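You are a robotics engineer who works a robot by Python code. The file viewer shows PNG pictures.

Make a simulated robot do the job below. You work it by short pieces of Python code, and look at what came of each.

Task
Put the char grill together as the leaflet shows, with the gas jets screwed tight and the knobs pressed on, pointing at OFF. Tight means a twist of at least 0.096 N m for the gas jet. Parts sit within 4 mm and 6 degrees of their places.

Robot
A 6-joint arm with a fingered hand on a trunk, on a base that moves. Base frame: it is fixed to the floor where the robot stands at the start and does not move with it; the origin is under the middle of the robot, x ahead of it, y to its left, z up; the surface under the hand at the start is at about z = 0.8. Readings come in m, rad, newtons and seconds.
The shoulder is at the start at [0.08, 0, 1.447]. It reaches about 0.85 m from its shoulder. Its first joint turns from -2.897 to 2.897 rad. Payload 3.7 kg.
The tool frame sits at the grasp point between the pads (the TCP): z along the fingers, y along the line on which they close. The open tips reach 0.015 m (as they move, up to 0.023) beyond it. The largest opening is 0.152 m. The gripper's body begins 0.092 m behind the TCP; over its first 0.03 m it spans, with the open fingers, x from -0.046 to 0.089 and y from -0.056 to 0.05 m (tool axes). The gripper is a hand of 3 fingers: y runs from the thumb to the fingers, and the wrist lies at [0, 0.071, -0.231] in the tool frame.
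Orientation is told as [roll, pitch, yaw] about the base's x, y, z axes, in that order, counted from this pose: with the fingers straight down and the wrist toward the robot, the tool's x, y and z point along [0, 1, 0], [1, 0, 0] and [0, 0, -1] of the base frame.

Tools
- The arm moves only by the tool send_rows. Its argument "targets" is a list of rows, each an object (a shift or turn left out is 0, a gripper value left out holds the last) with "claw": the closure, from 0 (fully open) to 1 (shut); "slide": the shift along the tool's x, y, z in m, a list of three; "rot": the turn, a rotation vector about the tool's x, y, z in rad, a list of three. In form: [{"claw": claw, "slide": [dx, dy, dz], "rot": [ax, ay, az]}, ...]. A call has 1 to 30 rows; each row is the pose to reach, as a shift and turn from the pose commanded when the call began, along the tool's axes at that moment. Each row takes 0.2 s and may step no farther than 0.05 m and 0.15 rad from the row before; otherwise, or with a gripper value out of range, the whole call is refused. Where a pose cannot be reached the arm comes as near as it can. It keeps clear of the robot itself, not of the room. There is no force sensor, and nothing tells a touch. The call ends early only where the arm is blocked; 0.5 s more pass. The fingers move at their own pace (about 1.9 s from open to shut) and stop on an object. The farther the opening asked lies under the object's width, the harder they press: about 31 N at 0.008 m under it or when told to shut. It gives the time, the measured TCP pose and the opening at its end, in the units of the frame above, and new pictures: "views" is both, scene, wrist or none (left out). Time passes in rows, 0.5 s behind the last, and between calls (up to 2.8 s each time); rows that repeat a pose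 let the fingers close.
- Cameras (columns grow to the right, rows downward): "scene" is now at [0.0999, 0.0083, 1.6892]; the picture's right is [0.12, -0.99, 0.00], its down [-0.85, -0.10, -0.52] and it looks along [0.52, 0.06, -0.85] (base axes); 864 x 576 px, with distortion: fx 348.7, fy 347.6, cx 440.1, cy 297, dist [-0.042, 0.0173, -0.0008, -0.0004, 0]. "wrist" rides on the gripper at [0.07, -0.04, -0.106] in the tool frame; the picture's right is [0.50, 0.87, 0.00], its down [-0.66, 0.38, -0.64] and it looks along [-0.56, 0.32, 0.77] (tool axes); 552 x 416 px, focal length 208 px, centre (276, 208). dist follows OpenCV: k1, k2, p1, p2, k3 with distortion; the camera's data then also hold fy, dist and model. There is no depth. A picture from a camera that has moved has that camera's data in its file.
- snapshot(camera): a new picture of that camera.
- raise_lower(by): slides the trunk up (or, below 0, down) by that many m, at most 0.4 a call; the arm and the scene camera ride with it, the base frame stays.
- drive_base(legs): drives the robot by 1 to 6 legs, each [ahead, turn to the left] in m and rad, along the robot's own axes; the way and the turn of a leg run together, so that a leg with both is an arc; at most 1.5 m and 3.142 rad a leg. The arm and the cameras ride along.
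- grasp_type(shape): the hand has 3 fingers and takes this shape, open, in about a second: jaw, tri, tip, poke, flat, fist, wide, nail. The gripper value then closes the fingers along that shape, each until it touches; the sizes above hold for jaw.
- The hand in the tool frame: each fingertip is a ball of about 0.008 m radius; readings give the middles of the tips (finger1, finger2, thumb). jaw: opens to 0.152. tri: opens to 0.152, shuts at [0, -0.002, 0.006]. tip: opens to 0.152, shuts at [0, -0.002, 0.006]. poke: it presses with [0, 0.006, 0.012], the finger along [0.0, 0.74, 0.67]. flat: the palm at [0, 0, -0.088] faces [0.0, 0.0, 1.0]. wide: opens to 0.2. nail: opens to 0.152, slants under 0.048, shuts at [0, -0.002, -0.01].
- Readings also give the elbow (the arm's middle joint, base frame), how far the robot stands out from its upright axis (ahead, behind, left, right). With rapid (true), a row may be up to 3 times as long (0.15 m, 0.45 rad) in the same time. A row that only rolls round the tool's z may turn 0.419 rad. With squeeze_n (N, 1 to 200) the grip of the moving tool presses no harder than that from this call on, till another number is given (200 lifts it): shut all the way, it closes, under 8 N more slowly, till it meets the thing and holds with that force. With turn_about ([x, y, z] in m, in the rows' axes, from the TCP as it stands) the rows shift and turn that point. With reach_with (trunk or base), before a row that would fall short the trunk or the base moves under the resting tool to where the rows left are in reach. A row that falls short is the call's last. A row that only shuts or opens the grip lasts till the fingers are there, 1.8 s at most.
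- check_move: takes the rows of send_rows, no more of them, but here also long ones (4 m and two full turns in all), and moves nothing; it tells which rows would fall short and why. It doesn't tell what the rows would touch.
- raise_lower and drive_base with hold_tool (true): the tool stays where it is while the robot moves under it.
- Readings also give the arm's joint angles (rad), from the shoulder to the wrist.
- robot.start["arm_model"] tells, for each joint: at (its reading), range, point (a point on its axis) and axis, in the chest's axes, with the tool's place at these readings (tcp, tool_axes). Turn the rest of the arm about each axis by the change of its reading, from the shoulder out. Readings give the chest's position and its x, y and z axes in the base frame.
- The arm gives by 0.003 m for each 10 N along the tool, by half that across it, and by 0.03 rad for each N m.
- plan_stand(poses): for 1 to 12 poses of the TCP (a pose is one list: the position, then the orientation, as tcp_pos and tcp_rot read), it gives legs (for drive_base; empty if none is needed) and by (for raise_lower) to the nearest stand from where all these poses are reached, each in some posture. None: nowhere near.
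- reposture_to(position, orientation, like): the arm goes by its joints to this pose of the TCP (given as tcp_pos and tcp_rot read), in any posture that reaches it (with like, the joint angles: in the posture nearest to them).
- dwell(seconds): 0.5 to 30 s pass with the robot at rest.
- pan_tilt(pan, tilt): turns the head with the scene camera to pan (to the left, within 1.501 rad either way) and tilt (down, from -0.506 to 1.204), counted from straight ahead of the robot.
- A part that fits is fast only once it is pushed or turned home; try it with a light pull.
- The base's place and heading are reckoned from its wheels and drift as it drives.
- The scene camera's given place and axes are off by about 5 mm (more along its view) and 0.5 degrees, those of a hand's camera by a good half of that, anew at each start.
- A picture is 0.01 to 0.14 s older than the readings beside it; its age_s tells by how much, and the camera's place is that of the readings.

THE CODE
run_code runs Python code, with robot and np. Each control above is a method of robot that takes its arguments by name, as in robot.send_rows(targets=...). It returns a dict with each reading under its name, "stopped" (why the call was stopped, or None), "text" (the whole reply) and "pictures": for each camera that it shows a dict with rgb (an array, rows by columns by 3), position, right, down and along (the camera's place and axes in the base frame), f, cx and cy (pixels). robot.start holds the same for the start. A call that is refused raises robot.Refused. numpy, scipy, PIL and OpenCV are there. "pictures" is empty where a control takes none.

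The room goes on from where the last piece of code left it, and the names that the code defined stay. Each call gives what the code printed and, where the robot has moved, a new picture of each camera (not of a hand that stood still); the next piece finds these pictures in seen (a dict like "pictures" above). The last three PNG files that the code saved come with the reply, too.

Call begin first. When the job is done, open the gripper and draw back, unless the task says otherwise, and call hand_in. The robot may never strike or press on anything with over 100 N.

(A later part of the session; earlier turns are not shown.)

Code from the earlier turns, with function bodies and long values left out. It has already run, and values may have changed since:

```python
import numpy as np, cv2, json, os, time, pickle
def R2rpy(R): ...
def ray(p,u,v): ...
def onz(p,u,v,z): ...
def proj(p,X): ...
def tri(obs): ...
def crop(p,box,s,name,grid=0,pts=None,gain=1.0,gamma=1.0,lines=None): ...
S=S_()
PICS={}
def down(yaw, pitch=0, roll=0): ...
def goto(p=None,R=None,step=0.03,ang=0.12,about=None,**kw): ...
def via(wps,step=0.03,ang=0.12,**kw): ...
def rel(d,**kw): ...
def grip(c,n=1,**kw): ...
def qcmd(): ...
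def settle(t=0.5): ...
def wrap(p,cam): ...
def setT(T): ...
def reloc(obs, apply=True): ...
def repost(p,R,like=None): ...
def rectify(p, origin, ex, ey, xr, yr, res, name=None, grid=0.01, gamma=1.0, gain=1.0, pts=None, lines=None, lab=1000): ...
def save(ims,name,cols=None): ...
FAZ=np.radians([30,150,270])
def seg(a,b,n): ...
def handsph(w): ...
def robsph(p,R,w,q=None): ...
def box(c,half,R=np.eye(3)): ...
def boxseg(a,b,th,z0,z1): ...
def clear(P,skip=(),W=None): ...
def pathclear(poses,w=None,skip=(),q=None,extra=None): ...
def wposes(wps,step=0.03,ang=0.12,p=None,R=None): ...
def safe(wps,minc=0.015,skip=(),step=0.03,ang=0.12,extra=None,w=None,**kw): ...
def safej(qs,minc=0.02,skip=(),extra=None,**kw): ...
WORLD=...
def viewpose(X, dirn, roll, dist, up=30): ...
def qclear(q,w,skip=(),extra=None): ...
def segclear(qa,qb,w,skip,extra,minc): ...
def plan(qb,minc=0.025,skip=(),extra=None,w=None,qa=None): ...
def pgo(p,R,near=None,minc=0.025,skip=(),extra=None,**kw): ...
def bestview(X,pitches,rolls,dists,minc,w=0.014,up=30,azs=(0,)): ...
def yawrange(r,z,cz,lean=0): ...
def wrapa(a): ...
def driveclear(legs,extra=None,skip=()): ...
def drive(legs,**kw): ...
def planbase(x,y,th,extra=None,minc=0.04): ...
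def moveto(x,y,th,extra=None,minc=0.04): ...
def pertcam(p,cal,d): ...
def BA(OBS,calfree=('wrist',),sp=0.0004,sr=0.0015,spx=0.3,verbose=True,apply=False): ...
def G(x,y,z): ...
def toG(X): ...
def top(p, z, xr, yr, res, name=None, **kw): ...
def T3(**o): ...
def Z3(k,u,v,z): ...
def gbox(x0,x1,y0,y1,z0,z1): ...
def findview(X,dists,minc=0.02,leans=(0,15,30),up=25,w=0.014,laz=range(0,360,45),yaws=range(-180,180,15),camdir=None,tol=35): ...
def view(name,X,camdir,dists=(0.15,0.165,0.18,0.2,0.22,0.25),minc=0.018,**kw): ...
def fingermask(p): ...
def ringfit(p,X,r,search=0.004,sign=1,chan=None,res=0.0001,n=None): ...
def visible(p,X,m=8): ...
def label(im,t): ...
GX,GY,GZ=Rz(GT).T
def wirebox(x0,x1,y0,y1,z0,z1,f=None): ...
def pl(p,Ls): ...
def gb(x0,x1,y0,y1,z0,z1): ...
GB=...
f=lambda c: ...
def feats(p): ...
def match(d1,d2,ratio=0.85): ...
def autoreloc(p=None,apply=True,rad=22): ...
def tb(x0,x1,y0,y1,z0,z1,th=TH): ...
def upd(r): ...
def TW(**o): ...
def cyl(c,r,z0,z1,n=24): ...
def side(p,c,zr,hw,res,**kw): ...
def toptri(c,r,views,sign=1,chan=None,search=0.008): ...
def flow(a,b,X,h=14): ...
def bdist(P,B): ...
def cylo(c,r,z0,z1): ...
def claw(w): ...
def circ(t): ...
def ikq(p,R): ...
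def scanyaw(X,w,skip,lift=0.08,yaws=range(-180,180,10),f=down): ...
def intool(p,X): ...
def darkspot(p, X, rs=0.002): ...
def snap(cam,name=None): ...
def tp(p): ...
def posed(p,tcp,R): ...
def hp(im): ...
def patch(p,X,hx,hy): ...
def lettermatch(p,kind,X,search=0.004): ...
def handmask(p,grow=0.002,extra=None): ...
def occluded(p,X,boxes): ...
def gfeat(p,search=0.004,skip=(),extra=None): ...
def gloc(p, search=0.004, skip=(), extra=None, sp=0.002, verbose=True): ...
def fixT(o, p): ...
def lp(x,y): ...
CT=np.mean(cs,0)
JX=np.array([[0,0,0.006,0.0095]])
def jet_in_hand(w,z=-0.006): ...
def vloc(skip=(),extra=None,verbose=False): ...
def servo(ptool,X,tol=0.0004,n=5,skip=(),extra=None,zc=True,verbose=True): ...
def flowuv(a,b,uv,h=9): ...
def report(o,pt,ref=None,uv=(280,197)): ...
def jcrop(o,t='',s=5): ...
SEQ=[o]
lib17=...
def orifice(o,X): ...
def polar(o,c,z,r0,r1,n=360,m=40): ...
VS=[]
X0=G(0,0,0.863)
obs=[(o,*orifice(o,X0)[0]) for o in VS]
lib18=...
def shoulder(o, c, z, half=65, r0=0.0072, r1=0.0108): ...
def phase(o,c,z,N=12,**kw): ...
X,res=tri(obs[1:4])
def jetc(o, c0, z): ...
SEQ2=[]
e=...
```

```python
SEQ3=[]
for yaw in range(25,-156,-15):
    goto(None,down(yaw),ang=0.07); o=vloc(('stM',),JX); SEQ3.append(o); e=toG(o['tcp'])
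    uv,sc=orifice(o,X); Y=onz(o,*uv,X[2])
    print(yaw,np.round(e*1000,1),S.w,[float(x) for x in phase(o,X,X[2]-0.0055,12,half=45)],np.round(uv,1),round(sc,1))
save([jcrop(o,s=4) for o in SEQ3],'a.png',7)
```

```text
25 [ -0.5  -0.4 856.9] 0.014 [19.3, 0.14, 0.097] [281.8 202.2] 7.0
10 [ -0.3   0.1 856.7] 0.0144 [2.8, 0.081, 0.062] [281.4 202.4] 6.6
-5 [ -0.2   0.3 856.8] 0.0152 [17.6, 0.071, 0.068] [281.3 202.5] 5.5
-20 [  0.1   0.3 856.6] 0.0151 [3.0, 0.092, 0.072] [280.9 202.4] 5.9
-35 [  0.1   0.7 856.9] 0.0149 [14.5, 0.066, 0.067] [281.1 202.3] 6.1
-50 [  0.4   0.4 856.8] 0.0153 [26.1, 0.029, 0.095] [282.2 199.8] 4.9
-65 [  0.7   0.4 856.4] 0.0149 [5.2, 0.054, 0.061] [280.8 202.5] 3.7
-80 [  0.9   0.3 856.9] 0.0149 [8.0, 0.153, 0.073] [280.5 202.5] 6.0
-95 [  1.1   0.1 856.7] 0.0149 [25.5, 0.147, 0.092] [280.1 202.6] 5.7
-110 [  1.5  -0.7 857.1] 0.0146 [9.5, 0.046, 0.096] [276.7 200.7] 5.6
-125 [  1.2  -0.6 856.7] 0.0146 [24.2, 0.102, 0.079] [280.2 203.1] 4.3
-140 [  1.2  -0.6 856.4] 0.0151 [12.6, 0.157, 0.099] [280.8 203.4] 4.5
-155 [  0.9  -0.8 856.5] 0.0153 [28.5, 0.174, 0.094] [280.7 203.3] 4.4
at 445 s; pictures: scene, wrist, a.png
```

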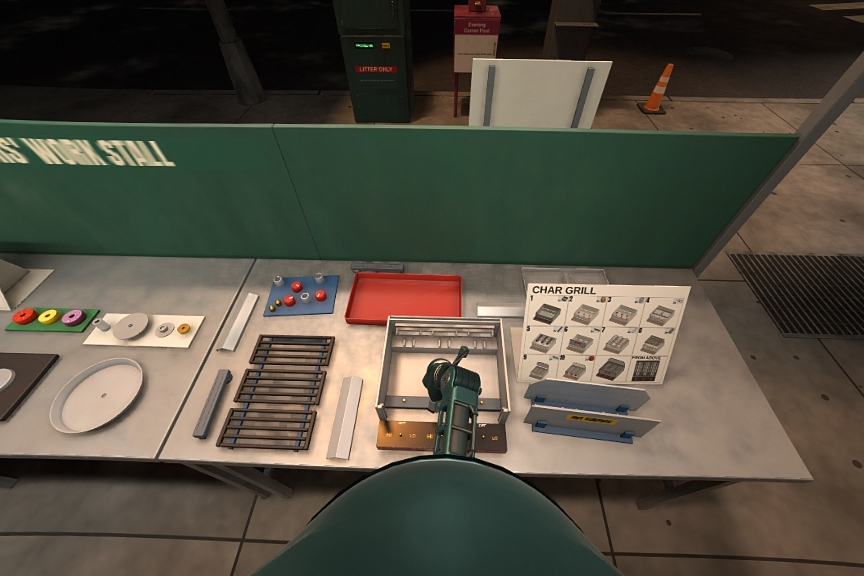

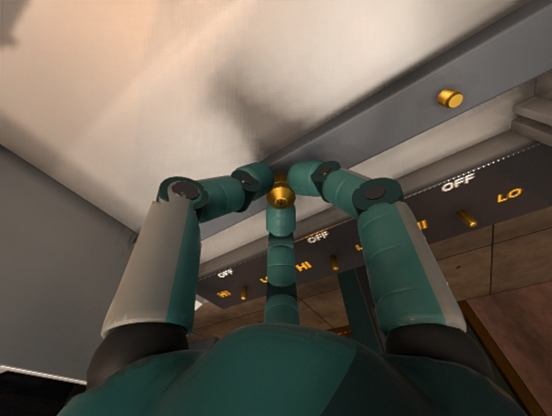

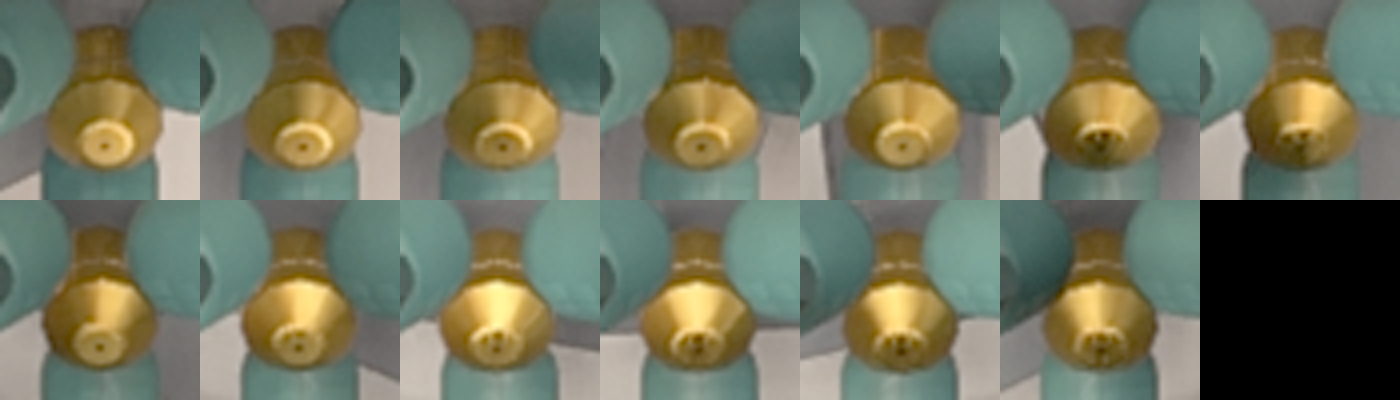

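```python
ref=SEQ3[-1]; ims=[jcrop(ref,'0')]
grip(1.0,squeeze_n=5)
for i in range(3):
    rel([0,0,0.0013]); settle(); o=vloc(('stM',),JX); report(o,np.zeros(3),ref); ims.append(jcrop(o,str(i+1)))
save(ims,'a.png')
```

```text
cmd [  0.4   0.7 859.1] vis [  0.6  -0.7 857.9] meas [  1.   -0.5 857.6] w 0.0148 (array([ 0. , -1.8]), 0.98)
cmd [  0.4   0.7 860.4] vis [ -0.   -0.3 860.5] meas [ -0.7   0.1 861.5] w 0.0158 (array([ 0. , -4.8]), 0.97)
cmd [  0.4   0.7 861.7] vis [  0.   -0.1 861.3] meas [ -0.4   0.2 860.8] w 0.0155 (array([ 0.2, -5.6]), 0.93)
at 450 s; pictures: scene, wrist, a.png
```

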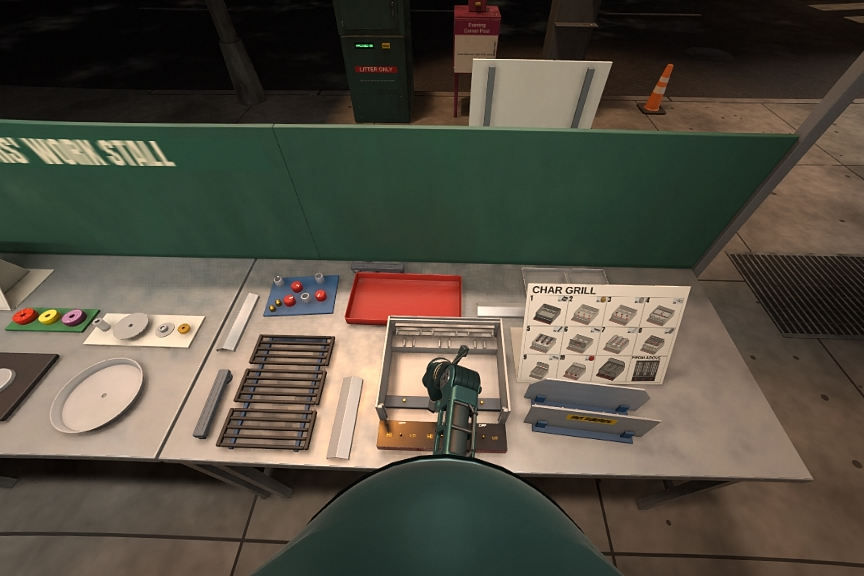

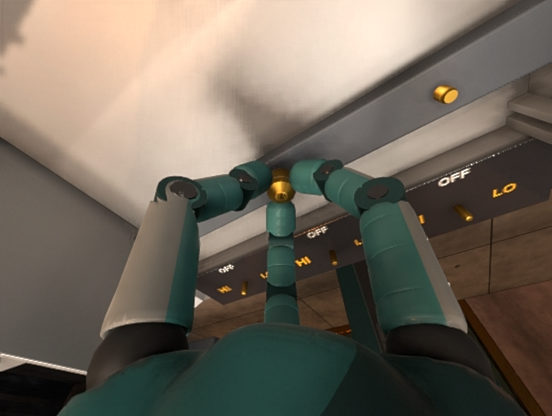

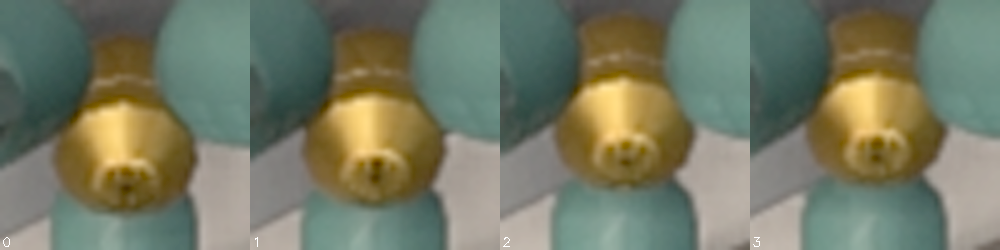

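```python
grip(claw(0.032))
def jetmeasure(c,yaws,z0=0.8635,skip=('stM',)):
    VS=[]
    for yaw in yaws:
        goto(None,down(yaw),ang=0.14); settle(); VS.append(vloc(skip,JX))
    X0=np.array([c[0],c[1],z0]); obs=[(o,*orifice(o,X0)[0]) for o in VS]
    zs=[]
    for o,u,v in obs:
        r=ray(o,u,v); t=((X0-o['position'])[:2]@r[:2])/(r[:2]@r[:2]); zs.append((o['position']+t*r)[2])
    print('top z',np.round(np.array(zs)*1000,2),'phase',[[float(x) for x in phase(o,X0,np.median(zs)-0.0055)[:2]] for o in VS])
    return VS
rel([0,0,-0.004])
VS2=jetmeasure(G(0,0,0),(-80,0,80,160))
save([crop(o,(250,160,312,222),6,None,gamma=0.6) for o in VS2],'a.png',5)
```

```text
top z [862.57 862.92 862.64 862.98] phase [[25.6, 0.049], [22.0, 0.041], [27.2, 0.031], [28.2, 0.104]]
at 463 s; pictures: scene, wrist, a.png
```

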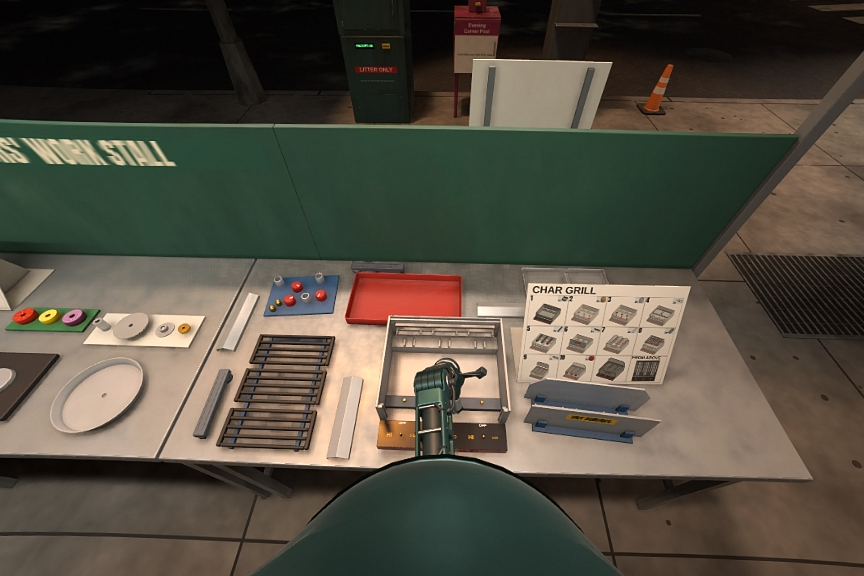

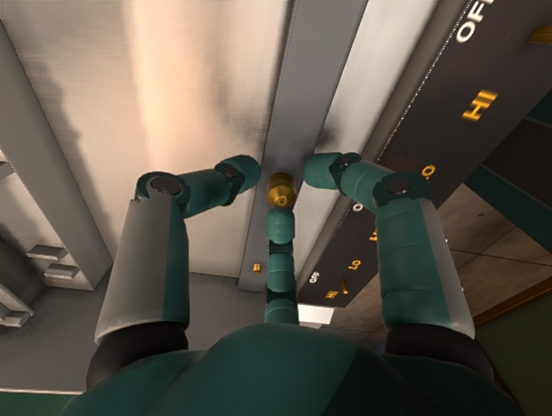

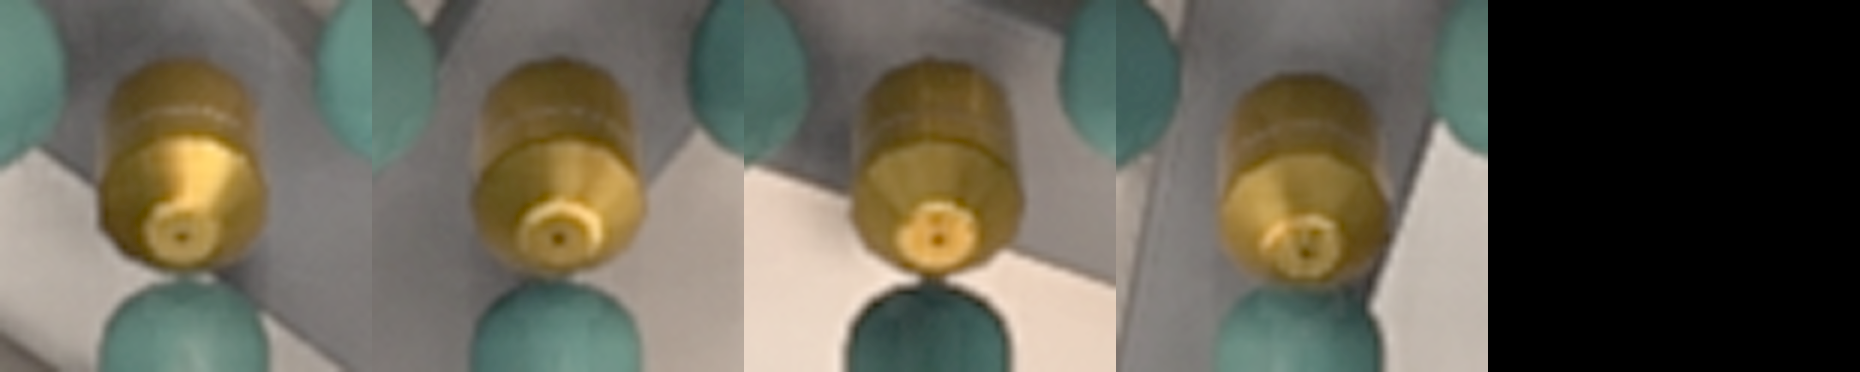

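```python
o=servo(np.zeros(3),G(0,0,0.8562),tol=0.0007,n=3,skip=('stM',),extra=JX)
grip(1.0,squeeze_n=14); grip(1.0,n=3)
X[2]=0.8628; SEQ4=[]
for yaw in range(160,-156,-15):
    goto(None,down(yaw),ang=0.07); o=vloc(('stM',),JX); SEQ4.append(o); e=toG(o['tcp'])
    print(yaw,np.round(e*1000,1),S.w,[float(x) for x in phase(o,X,X[2]-0.0058,12,half=45)])
    if np.hypot(*e[:2])>0.0012: rel(-0.7*(GX*e[0]+GY*e[1]))
grip(claw(0.032))
VS3=jetmeasure(G(0,0,0),(-80,0,80,160),0.862)
save([jcrop(o,s=4) for o in SEQ4],'a.png',8)
```

```text
servo err [-0.19  0.85 -1.31] 4
  servo err [-0.28 -0.18 -0.16] 4
160 [  0.5   0.1 855.6] 0.0146 [26.9, 0.1, 0.068]
145 [  0.5  -0.4 855.7] 0.014 [13.9, 0.129, 0.09]
130 [  0.3  -0.5 855.6] 0.0142 [27.4, 0.053, 0.115]
115 [ -0.   -0.4 855.8] 0.0142 [15.8, 0.165, 0.089]
100 [  0.   -0.5 855.5] 0.0143 [0.5, 0.149, 0.08]
85 [ -0.1  -0.5 855.6] 0.0143 [14.3, 0.109, 0.062]
70 [ -0.8  -0.5 855.7] 0.0138 [3.2, 0.068, 0.075]
55 [ -1.   -0.1 855.7] 0.0144 [29.9, 0.285, 0.393]
40 [ -0.8   0.1 855.6] 0.0142 [1.1, 0.081, 0.077]
25 [ -0.9   0.  855.5] 0.0137 [13.7, 0.14, 0.071]
10 [ -0.7   0.5 855.3] 0.0147 [29.3, 0.12, 0.058]
-5 [ -0.8   0.8 855.5] 0.0146 [14.0, 0.113, 0.093]
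-20 [ -1.3   0.5 854.6] 0.0138 [3.1, 0.067, 0.11]
-35 [ -0.4   0.8 855.2] 0.0135 [21.6, 0.129, 0.076]
-50 [ -0.    0.9 855.5] 0.0135 [4.4, 0.061, 0.098]
-65 [  0.2   1.2 855.4] 0.0135 [20.1, 0.044, 0.079]
-80 [  0.5   0.9 855.7] 0.0134 [25.7, 0.032, 0.081]
-95 [  0.5   0.9 855.5] 0.014 [19.9, 0.197, 0.074]
-110 [  1.1   0.8 855.8] 0.0131 [29.7, 0.104, 0.095]
-125 [  0.9   0.3 855.6] 0.0132 [15.7, 0.162, 0.077]
-140 [  0.7   0.3 855.3] 0.0131 [6.4, 0.126, 0.078]
-155 [  0.8   0.2 855.5] 0.0131 [17.4, 0.188, 0.107]
top z [861.61 861.89 861.78 861.29] phase [[18.1, 0.131], [15.3, 0.073], [17.3, 0.111], [19.7, 0.066]]
at 510 s; pictures: scene, wrist, a.png
```

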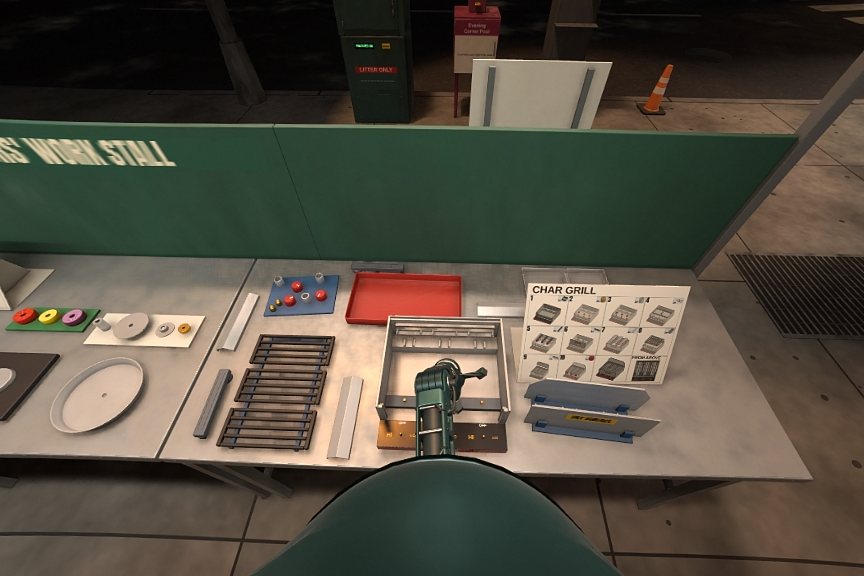

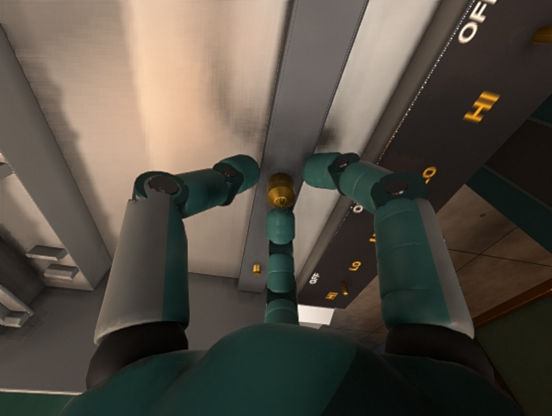

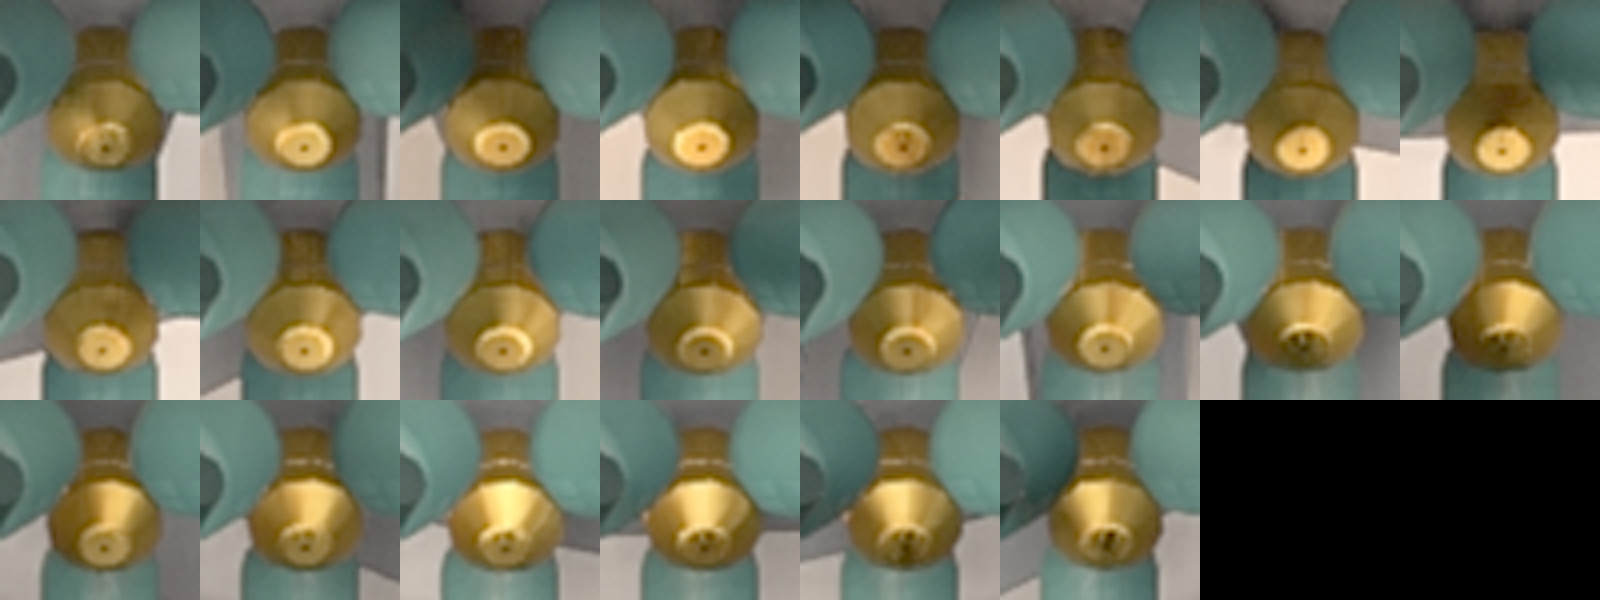

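```python
def edgeline(p,A,B,n,search=0.004,res=0.0001):
    # offset along n of the strongest straight edge between A and B, seen on the plane through them
    A=np.array(A);B=np.array(B);L=np.linalg.norm(B-A); e=(B-A)/L
    im=rectify(p,A,e,n,(0,L),(-search,search),res,grid=0).astype(np.float32).mean(2).mean(1)
    d=np.convolve(im,[1,1,1,0,-1,-1,-1],'same'); d[:4]=0;d[-4:]=0; i=np.abs(d).argmax(); return search-(i+0.5)*res,d[i]
for nm,x,vs in (('back',0.0155,('g7','g6','g8','g16','g0','g4')),('front',-0.0155,('g7','g6','g8','g16','g0','g4','g15'))):
    for v in vs:
        p=PICS[v]
        for y0,y1 in ((0.03,0.07),(-0.07,-0.03)):
            if visible(p,G(x,y0,.84),4) and visible(p,G(x,y1,.84),4):
                d,s_=edgeline(p,G(x,y0,.84),G(x,y1,.84),GX); c=toG(p['position']); print(nm,v,y0,'x %.1f'%((x+d)*1000),'slope %.2f'%((x-c[0])/(c[2]-.84)),round(s_))
o=servo(np.zeros(3),G(0,0,0.8555),tol=0.0007,n=3,skip=('stM',),extra=JX)
grip(1.0,squeeze_n=14); grip(1.0,n=3)
X[2]=0.8612; SEQ5=[]
for yaw in range(160,-156,-15):
    goto(None,down(yaw),ang=0.07); o=vloc(('stM',),JX); SEQ5.append(o); e=toG(o['tcp'])
    print(yaw,np.round(e*1000,1),S.w,[float(x) for x in phase(o,X,X[2]-0.0058,12,half=45)])
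    if np.hypot(*e[:2])>0.0012: rel(-0.7*(GX*e[0]+GY*e[1]))
grip(claw(0.032))
VS4=jetmeasure(G(0,0,0),(-80,0,80,160),0.861)
```

```text
back g7 0.03 x 15.8 slope -0.44 46
back g7 -0.07 x 15.8 slope -0.44 40
back g6 0.03 x 16.8 slope -0.20 36
back g8 -0.07 x 15.3 slope -0.15 38
back g16 0.03 x 13.2 slope 1.21 -58
back g16 -0.07 x 17.4 slope 1.21 -5
back g0 0.03 x 15.8 slope -0.39 36
back g0 -0.07 x 16.2 slope -0.39 30
back g4 0.03 x 18.1 slope -0.13 -56
back g4 -0.07 x 17.9 slope -0.13 -63
front g7 0.03 x -14.8 slope -0.66 79
front g7 -0.07 x -14.8 slope -0.66 62
front g6 0.03 x -14.1 slope -0.42 39
front g8 -0.07 x -15.5 slope -0.38 40
front g16 0.03 x -16.6 slope 0.95 -48
front g16 -0.07 x -16.6 slope 0.95 -25
front g0 0.03 x -14.8 slope -0.51 48
front g0 -0.07 x -14.8 slope -0.51 44
front g4 0.03 x -15.1 slope -0.26 55
front g4 -0.07 x -15.1 slope -0.26 88
front g15 0.03 x -16.2 slope 0.34 -38
front g15 -0.07 x -16.1 slope 0.34 -57
  servo err [ 0.2   1.48 -0.66] 4
  servo err [ 0.22  0.66 -0.52] 4
160 [ -0.3  -1.1 855. ] 0.0141 [18.7, 0.064, 0.079]
145 [ -0.2  -1.  855.1] 0.0141 [4.5, 0.117, 0.073]
130 [ -0.2  -0.9 855.2] 0.0141 [28.8, 0.072, 0.12]
115 [ -0.4  -0.8 855.2] 0.0141 [9.9, 0.095, 0.077]
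100 [ -0.5  -0.6 855.3] 0.014 [23.1, 0.074, 0.07]
85 [ -0.6  -0.2 855.2] 0.0136 [10.6, 0.077, 0.066]
70 [ -0.7  -0.4 855.4] 0.0136 [20.7, 0.131, 0.043]
55 [ -0.7  -0.3 855.2] 0.0136 [6.6, 0.092, 0.078]
40 [ -0.7   0.3 855.4] 0.0137 [22.3, 0.055, 0.079]
25 [ -0.4   0.5 855.3] 0.0136 [4.8, 0.132, 0.071]
10 [ -0.1   0.6 855.5] 0.0132 [26.8, 0.1, 0.061]
-5 [  0.5   0.3 855.6] 0.0131 [20.0, 0.148, 0.11]
-20 [ -1.6   0.1 855. ] 0.0126 [23.1, 0.102, 0.072]
-35 [  0.7   1.2 855.4] 0.0137 [13.5, 0.099, 0.085]
-50 [  0.6  -1.  855.7] 0.0137 [20.8, 0.118, 0.059]
-65 [ -0.3   0.2 855.4] 0.013 [17.7, 0.036, 0.086]
-80 [  1.4   0.2 855.4] 0.0131 [19.5, 0.12, 0.075]
-95 [ -0.3  -0.7 855.5] 0.0134 [14.5, 0.095, 0.075]
-110 [ -0.3   0.4 855.4] 0.0131 [15.8, 0.175, 0.083]
-125 [  0.7  -1.  855.5] 0.013 [14.4, 0.107, 0.073]
-140 [ -1.1  -0.8 855.5] 0.0135 [24.4, 0.106, 0.065]
-155 [  0.9   0.7 855.4] 0.0142 [17.5, 0.123, 0.079]
top z [861.   861.18 861.24 861.43] phase [[18.5, 0.127], [18.7, 0.082], [20.1, 0.031], [18.3, 0.107]]
at 557 s; pictures: scene, wrist
```

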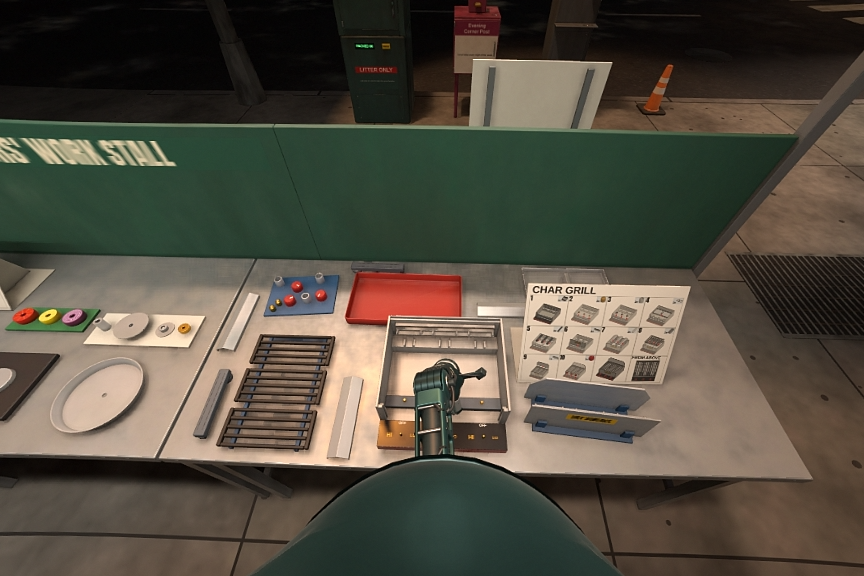

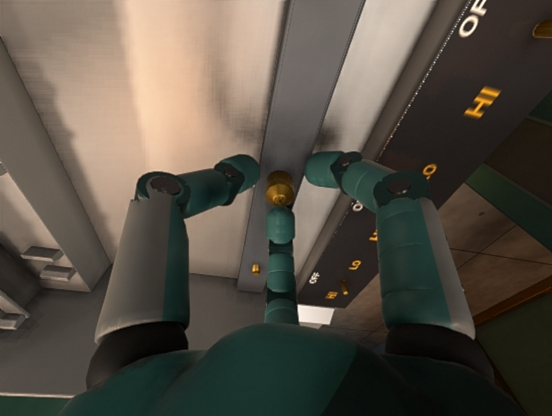

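```python
GB['gman']=(-15.5,15.5,-152.5,152.5,800,838.7); WORLD['gman']=gb(*GB['gman'])
o=servo(np.zeros(3),G(0,0,0.8575),tol=0.0007,n=3,skip=('stM',),extra=JX)
grip(1.0,squeeze_n=24); grip(1.0,n=4); ref=vloc(('stM',),JX); report(ref,np.zeros(3)); z0=S.pc[2]
for i in range(5):
    rel([0,0,-0.0012]); settle(); o=vloc(('stM',),JX); report(o,np.zeros(3),ref)
    if o['tcp'][2]<0.8548: break
goto([S.pc[0],S.pc[1],z0-(ref['tcp'][2]-o['tcp'][2])]); o=vloc(('stM',),JX); report(o,np.zeros(3),ref)
```

```text
servo err [ 1.25 -0.51  2.11] 4
  servo err [-2.45 -0.08  0.11] 4
  servo err [0.04 1.07 0.36] 4
cmd [ -0.    0.2 857.9] vis [ -0.3  -1.2 857. ] meas [ -0.2  -2.1 856.6] w 0.0156 
cmd [ -0.    0.2 856.7] vis [ -0.3  -1.3 857. ] meas [ -0.   -2.2 856.5] w 0.0157 (array([0. , 0.2]), 0.95)
cmd [ -0.    0.2 855.5] vis [ -0.1  -1.  856.4] meas [  0.6  -0.3 856.5] w 0.0157 (array([0. , 0.4]), 0.86)
cmd [ -0.    0.2 854.3] vis [  0.3  -1.  855.3] meas [  0.2  -0.8 855.3] w 0.0158 (array([1. , 1.2]), 0.88)
cmd [ -0.    0.2 853.1] vis [  0.4  -1.1 854.7] meas [  0.   -1.7 854.7] w 0.0161 (array([1.2, 2. ]), 0.88)
cmd [ -0.    0.2 855.6] vis [  0.5  -1.1 855. ] meas [  0.1  -1.7 854.8] w 0.0161 (array([1.2, 2. ]), 0.91)
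at 568 s; pictures: scene, wrist
```

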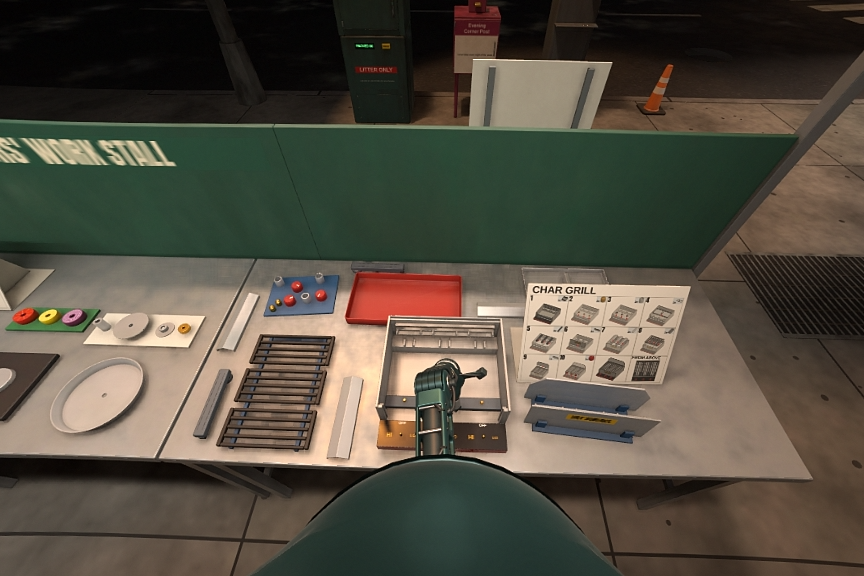

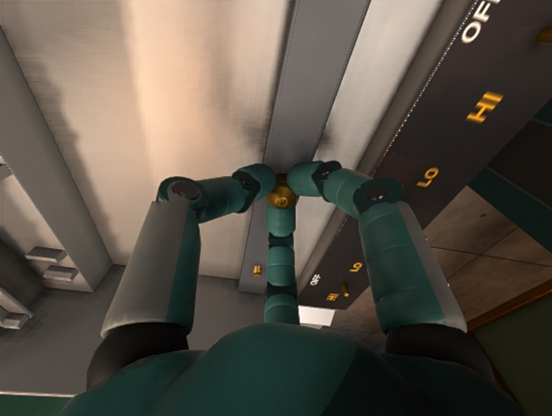

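```python
print(ref['tips'],o['tips'],sep='\n')
for uv in [(280,197),(255,175),(310,175),(281,225),(240,182),(328,170)]: print(uv,flowuv(ref,o,uv,h=7))
save([crop(x,(220,140,340,250),6,None,gamma=0.6,grid=10) for x in (ref,o)],'a.png')
```

```text
[[ 0.0119  0.0073  0.0063]
 [-0.0136  0.0085  0.0051]
 [-0.0005 -0.0141  0.0044]]
[[ 0.012   0.007   0.0049]
 [-0.0132  0.0084  0.0049]
 [-0.0003 -0.0133  0.0049]]
(280, 197) (array([1.2, 2. ]), 0.89)
(255, 175) (array([1.4, 1.2]), 0.98)
(310, 175) (array([0.2, 0. ]), 0.99)
(281, 225) (array([0. , 0.2]), 0.97)
(240, 182) (array([0.4, 0.4]), 0.9)
(328, 170) (array([0.2, 0. ]), 0.96)
at 568 s; pictures: a.png
```

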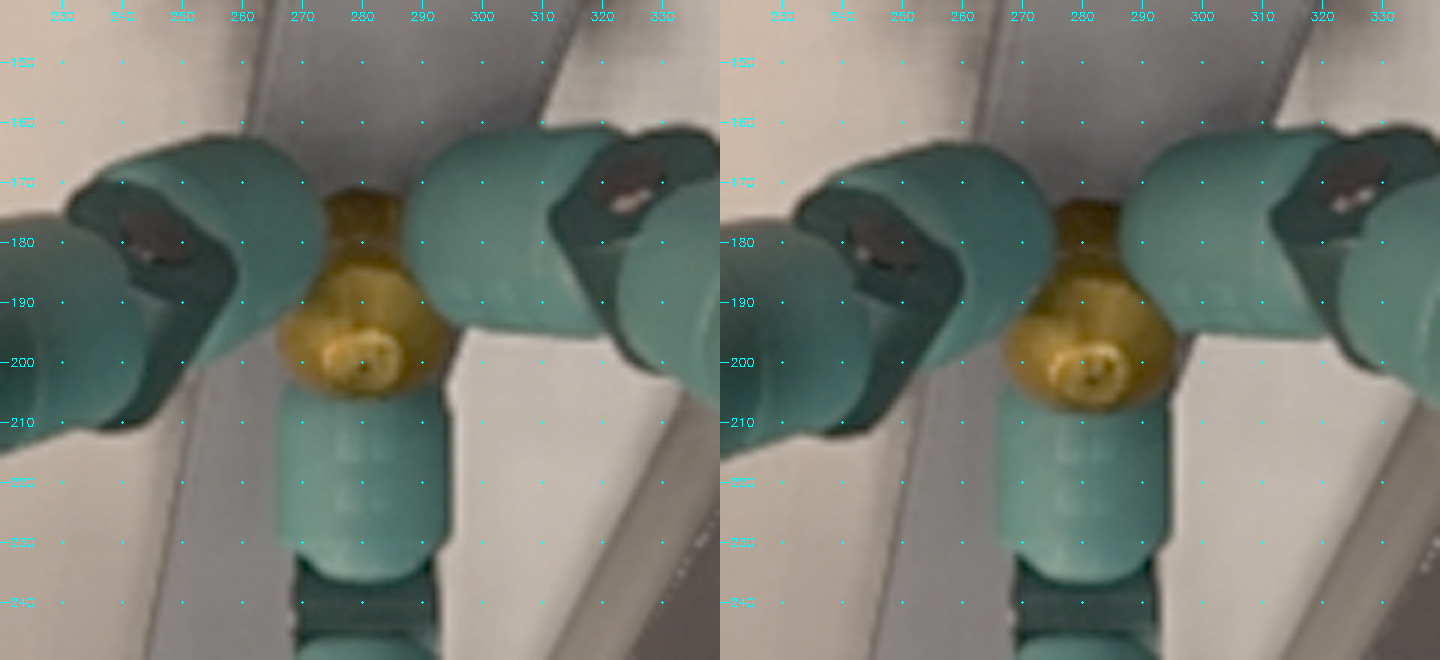

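```python
grip(claw(0.030))
goto(None,down(-90),ang=0.14)
o=servo(np.zeros(3),G(0,0,0.858),tol=0.0005,n=5,skip=('stM',),extra=JX)
grip(1.0,squeeze_n=200); grip(1.0,n=5); ref=vloc(('stM',),JX); report(ref,np.zeros(3)); z0=S.pc[2]; print(S.tips.tolist())
for i in range(7):
    rel([0,0,-0.0012]); settle(); o=vloc(('stM',),JX); report(o,np.zeros(3),ref); print('    ',[flowuv(ref,o,uv,h=7)[0].tolist() for uv in [(255,175),(310,175),(281,225)]],S.tips[:,2])
    if o['tcp'][2]<0.8548: break
goto([S.pc[0],S.pc[1],z0-(ref['tcp'][2]-o['tcp'][2])]); o=vloc(('stM',),JX); report(o,np.zeros(3),ref)
```

```text
Traceback (most recent call last):
  File "code77", line 3, in <module>
    goto(None,down(-90),ang=0.14)
    ~~~~^^^^^^^^^^^^^^^^^^^^^^^^^
RuntimeError: path bad: margin -1.984 err 0.0000 jump 0.23 q [ 0.1649  0.3201  0.      1.0883  0.6778 -1.587  -4.9864]
at 569 s; pictures: scene, wrist
```

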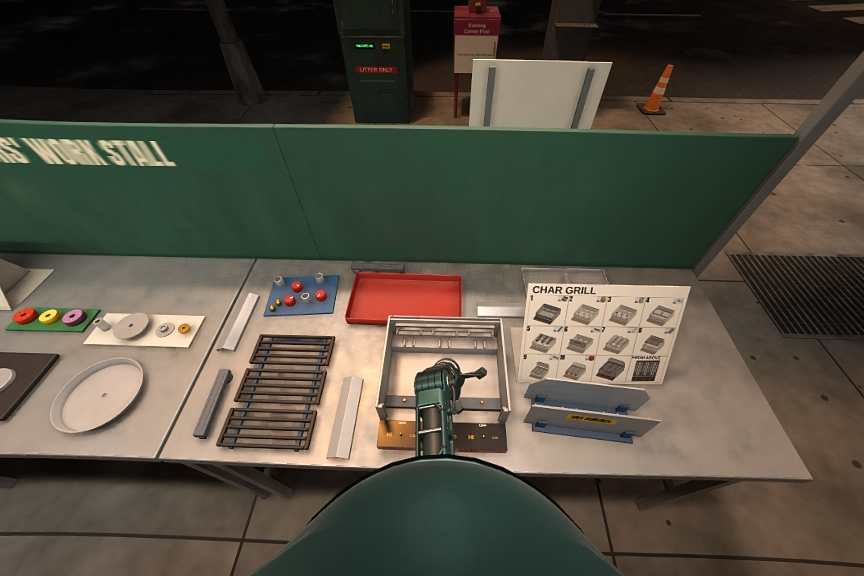

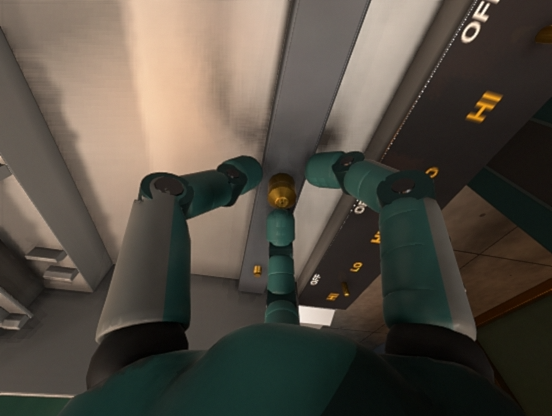

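```python
rel([0,0,0.002])
via([(None,down(40)),(None,down(-70))],ang=0.14)
o=servo(np.zeros(3),G(0,0,0.858),tol=0.0005,n=5,skip=('stM',),extra=JX)
grip(1.0,squeeze_n=200); grip(1.0,n=5); ref=vloc(('stM',),JX); report(ref,np.zeros(3)); z0=S.pc[2]; print(S.tips.tolist())
for i in range(7):
    rel([0,0,-0.0012]); settle(); o=vloc(('stM',),JX); report(o,np.zeros(3),ref); print('    ',[flowuv(ref,o,uv,h=7)[0].tolist() for uv in [(255,175),(310,175),(281,225)]],S.tips[:,2])
    if o['tcp'][2]<0.8548: break
goto([S.pc[0],S.pc[1],z0-(ref['tcp'][2]-o['tcp'][2])]); o=vloc(('stM',),JX); report(o,np.zeros(3),ref)
```

```text
servo err [ 0.73 -0.28  0.56] 7
  servo err [-0.14  0.43 -0.52] 7
cmd [  0.7  -0.1 858.2] vis [ -0.5  -0.5 857.5] meas [ -0.3  -0.5 857.4] w 0.0138 
[[0.0127, 0.0077, 0.0054], [-0.0115, 0.0067, 0.0048], [-0.0002, -0.0144, 0.006]]
cmd [  0.7  -0.1 857. ] vis [ -0.4  -0.5 857.4] meas [ -0.2  -0.5 857.2] w 0.0139 (array([0. , 0.2]), 0.99)
     [[0.0, 0.0], [0.0, 0.0], [0.0, 0.0]] [0.0054 0.0048 0.006 ]
cmd [  0.7  -0.1 855.8] vis [ -0.4  -0.4 857.1] meas [ -0.2  -0.5 857. ] w 0.0142 (array([-0.2,  0.4]), 0.98)
     [[0.0, 0.0], [0.0, 0.2], [0.0, 0.0]] [0.0054 0.0048 0.006 ]
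cmd [  0.7  -0.1 854.6] vis [ -0.3  -0.6 857.2] meas [ -1.2  -0.5 857.7] w 0.0143 (array([-0.2,  0.6]), 0.98)
     [[0.0, 0.0], [0.2, 0.0], [0.0, 0.2]] [0.0054 0.0048 0.006 ]
cmd [  0.7  -0.1 853.4] vis [ -0.3  -0.5 857. ] meas [ -1.1  -0.5 857.7] w 0.0143 (array([-0.4,  0.8]), 0.98)
     [[0.0, 0.0], [0.0, 0.2], [0.0, 0.0]] [0.0054 0.0048 0.006 ]
cmd [  0.7  -0.1 852.2] vis [ -0.2  -0.4 856.9] meas [ -1.1  -0.4 857.5] w 0.0144 (array([-0.2,  1. ]), 0.98)
     [[0.0, 0.0], [0.0, 0.2], [0.0, 0.2]] [0.0054 0.0048 0.006 ]
cmd [  0.7  -0.1 851. ] vis [ -0.3  -0.5 856.3] meas [ -0.3  -0.4 856.4] w 0.0146 (array([-0.2,  1.2]), 0.98)
     [[0.0, 0.0], [0.2, 0.0], [0.0, 0.2]] [0.0054 0.0048 0.006 ]
cmd [  0.7  -0.1 849.8] vis [ -0.2  -0.4 856.3] meas [ -0.2  -0.3 856.1] w 0.0147 (array([-0.4,  1.8]), 0.98)
     [[0.2, 0.2], [0.2, 0.2], [0.0, 0.2]] [0.0055 0.0048 0.0049]
cmd [  0.7  -0.1 857. ] vis [ -0.3  -0.8 857.2] meas [ -0.2  -1.  857.8] w 0.0145 (array([-0.4,  0.6]), 0.98)
at 589 s; pictures: scene, wrist
```

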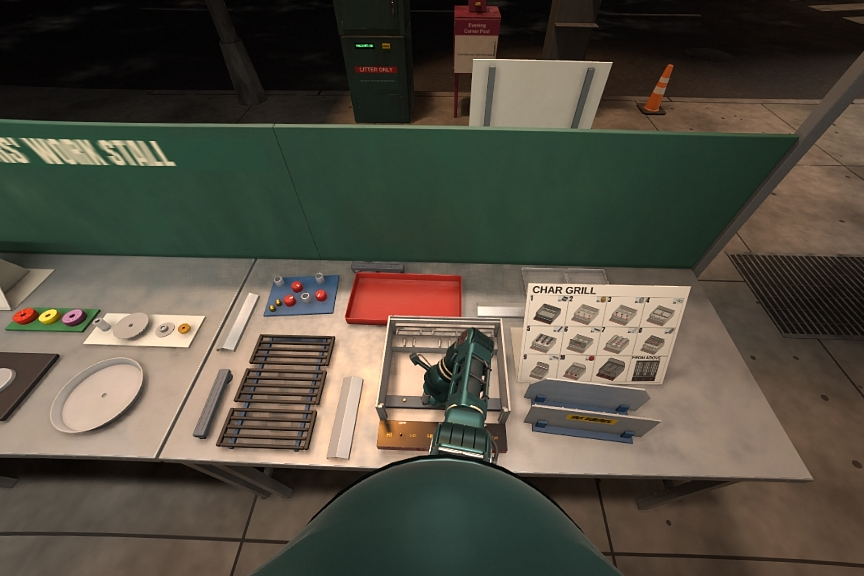

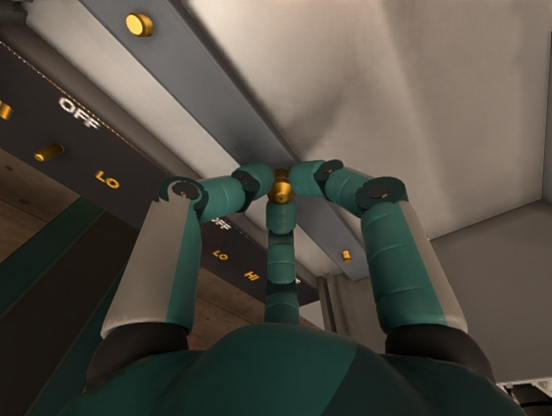

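```python
X[2]=0.8612; SEQ6=[]
for yaw in range(-70,-146,-15):
    goto(None,down(yaw),ang=0.05); settle(); o=vloc(('stM',),JX); SEQ6.append(o); e=toG(o['tcp'])
    print(yaw,np.round(e*1000,1),S.w,'yaw vis %.2f'%np.degrees(R2rpy(o['R'])[2]),'dx',np.round(o['dx']*1000,1),[float(x) for x in phase(o,X,X[2]-0.0058,12,half=45)],S.tips[:,:2].round(4).tolist())
grip(claw(0.032))
VS5=jetmeasure(G(0,0,0),(-120,-80,0,80,160),0.861)
save([jcrop(o,s=5) for o in SEQ6],'a.png',8)
```

```text
-70 [ -0.2  -0.7 857.1] 0.0146 yaw vis -69.75 dx [-0.2  0.4 -0.1 -1.9 -0.6  0.4] [16.1, 0.129, 0.088] [[0.0136, 0.0075], [-0.0115, 0.0067], [0.0006, -0.0139]]
-85 [ -0.2   0.5 857.4] 0.014 yaw vis -84.16 dx [ 0.2  1.4  0.4 -0.6 -0.3 -0.1] [17.0, 0.14, 0.104] [[0.0136, 0.0075], [-0.0121, 0.0067], [0.0002, -0.0131]]
-100 [ -0.7   0.1 857.4] 0.014 yaw vis -99.30 dx [ 0.4  0.5  0.5 -1.6  0.3 -1.4] [19.2, 0.121, 0.085] [[0.0136, 0.0075], [-0.0121, 0.0067], [-0.0001, -0.0144]]
-115 [ -0.5   0.5 857.5] 0.0141 yaw vis -114.39 dx [ 0.7  0.8  0.5  0.8  0.2 -0.8] [18.2, 0.085, 0.077] [[0.0136, 0.0075], [-0.0121, 0.0067], [-0.0005, -0.0129]]
-130 [  0.4   0.7 857.6] 0.0138 yaw vis -129.22 dx [-0.2  0.2  1.1 -0.2  0.6 -1.6] [10.9, 0.075, 0.061] [[0.0136, 0.0075], [-0.0125, 0.007], [-0.0005, -0.0129]]
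-145 [  0.4  -1.  857.8] 0.0139 yaw vis -144.45 dx [-0.7  0.3 -0.  -1.1  0.2 -0.3] [21.4, 0.075, 0.068] [[0.0119, 0.0066], [-0.0132, 0.0078], [0.0002, -0.0141]]
top z [858.33 861.08 861.25 861.23 861.05] phase [[16.8, 0.12], [15.7, 0.08], [15.1, 0.09], [19.6, 0.103], [20.1, 0.086]]
at 615 s; pictures: scene, wrist, a.png
```

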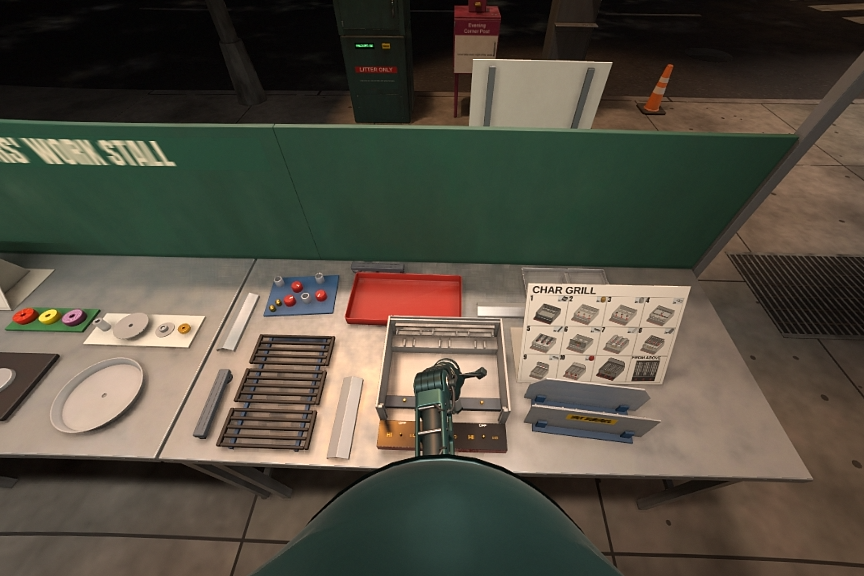

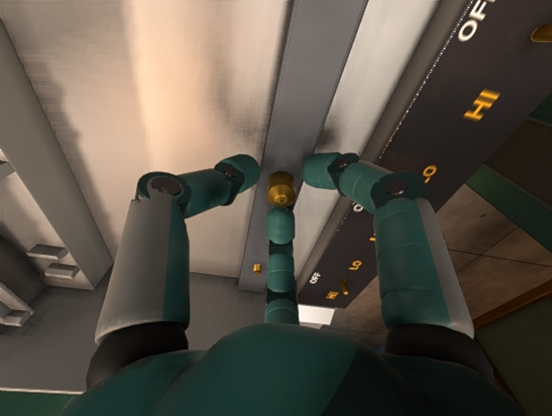

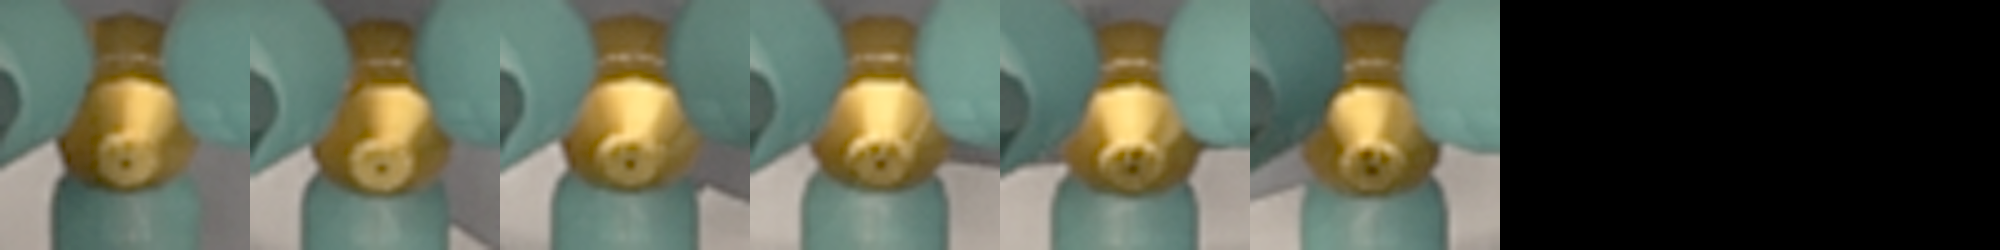

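```python
WORLD['jM']=cylo(G(0,0,0),0.0095,0.83,0.8612)
def sideview(o,az,off,**kw):
    er=np.array([np.cos(az),np.sin(az),0]); n=np.array([-np.sin(az),np.cos(az),0]); n*=np.sign(n@CT)
    return rectify(tp(o),n*off,er,[0,0,-1],(0,0.08),(-0.02,0.1),0.0002,grid=0.005,gamma=0.6,**kw)
save([sideview(o,az,0.0085) for o in (SEQ5[3],VS5[-2]) for az in (FAZ[2],FAZ[0])],'a.png')
print(SEQ5[3]['tips'],VS5[-2]['tips'])
```

```text
[[ 0.0121  0.0064  0.0053]
 [-0.0129  0.0081  0.0062]
 [-0.0002 -0.0149  0.0057]] [[ 0.021   0.0119  0.0053]
 [-0.0214  0.0114  0.0057]
 [ 0.0006 -0.0244  0.0072]]
at 615 s; pictures: a.png
```

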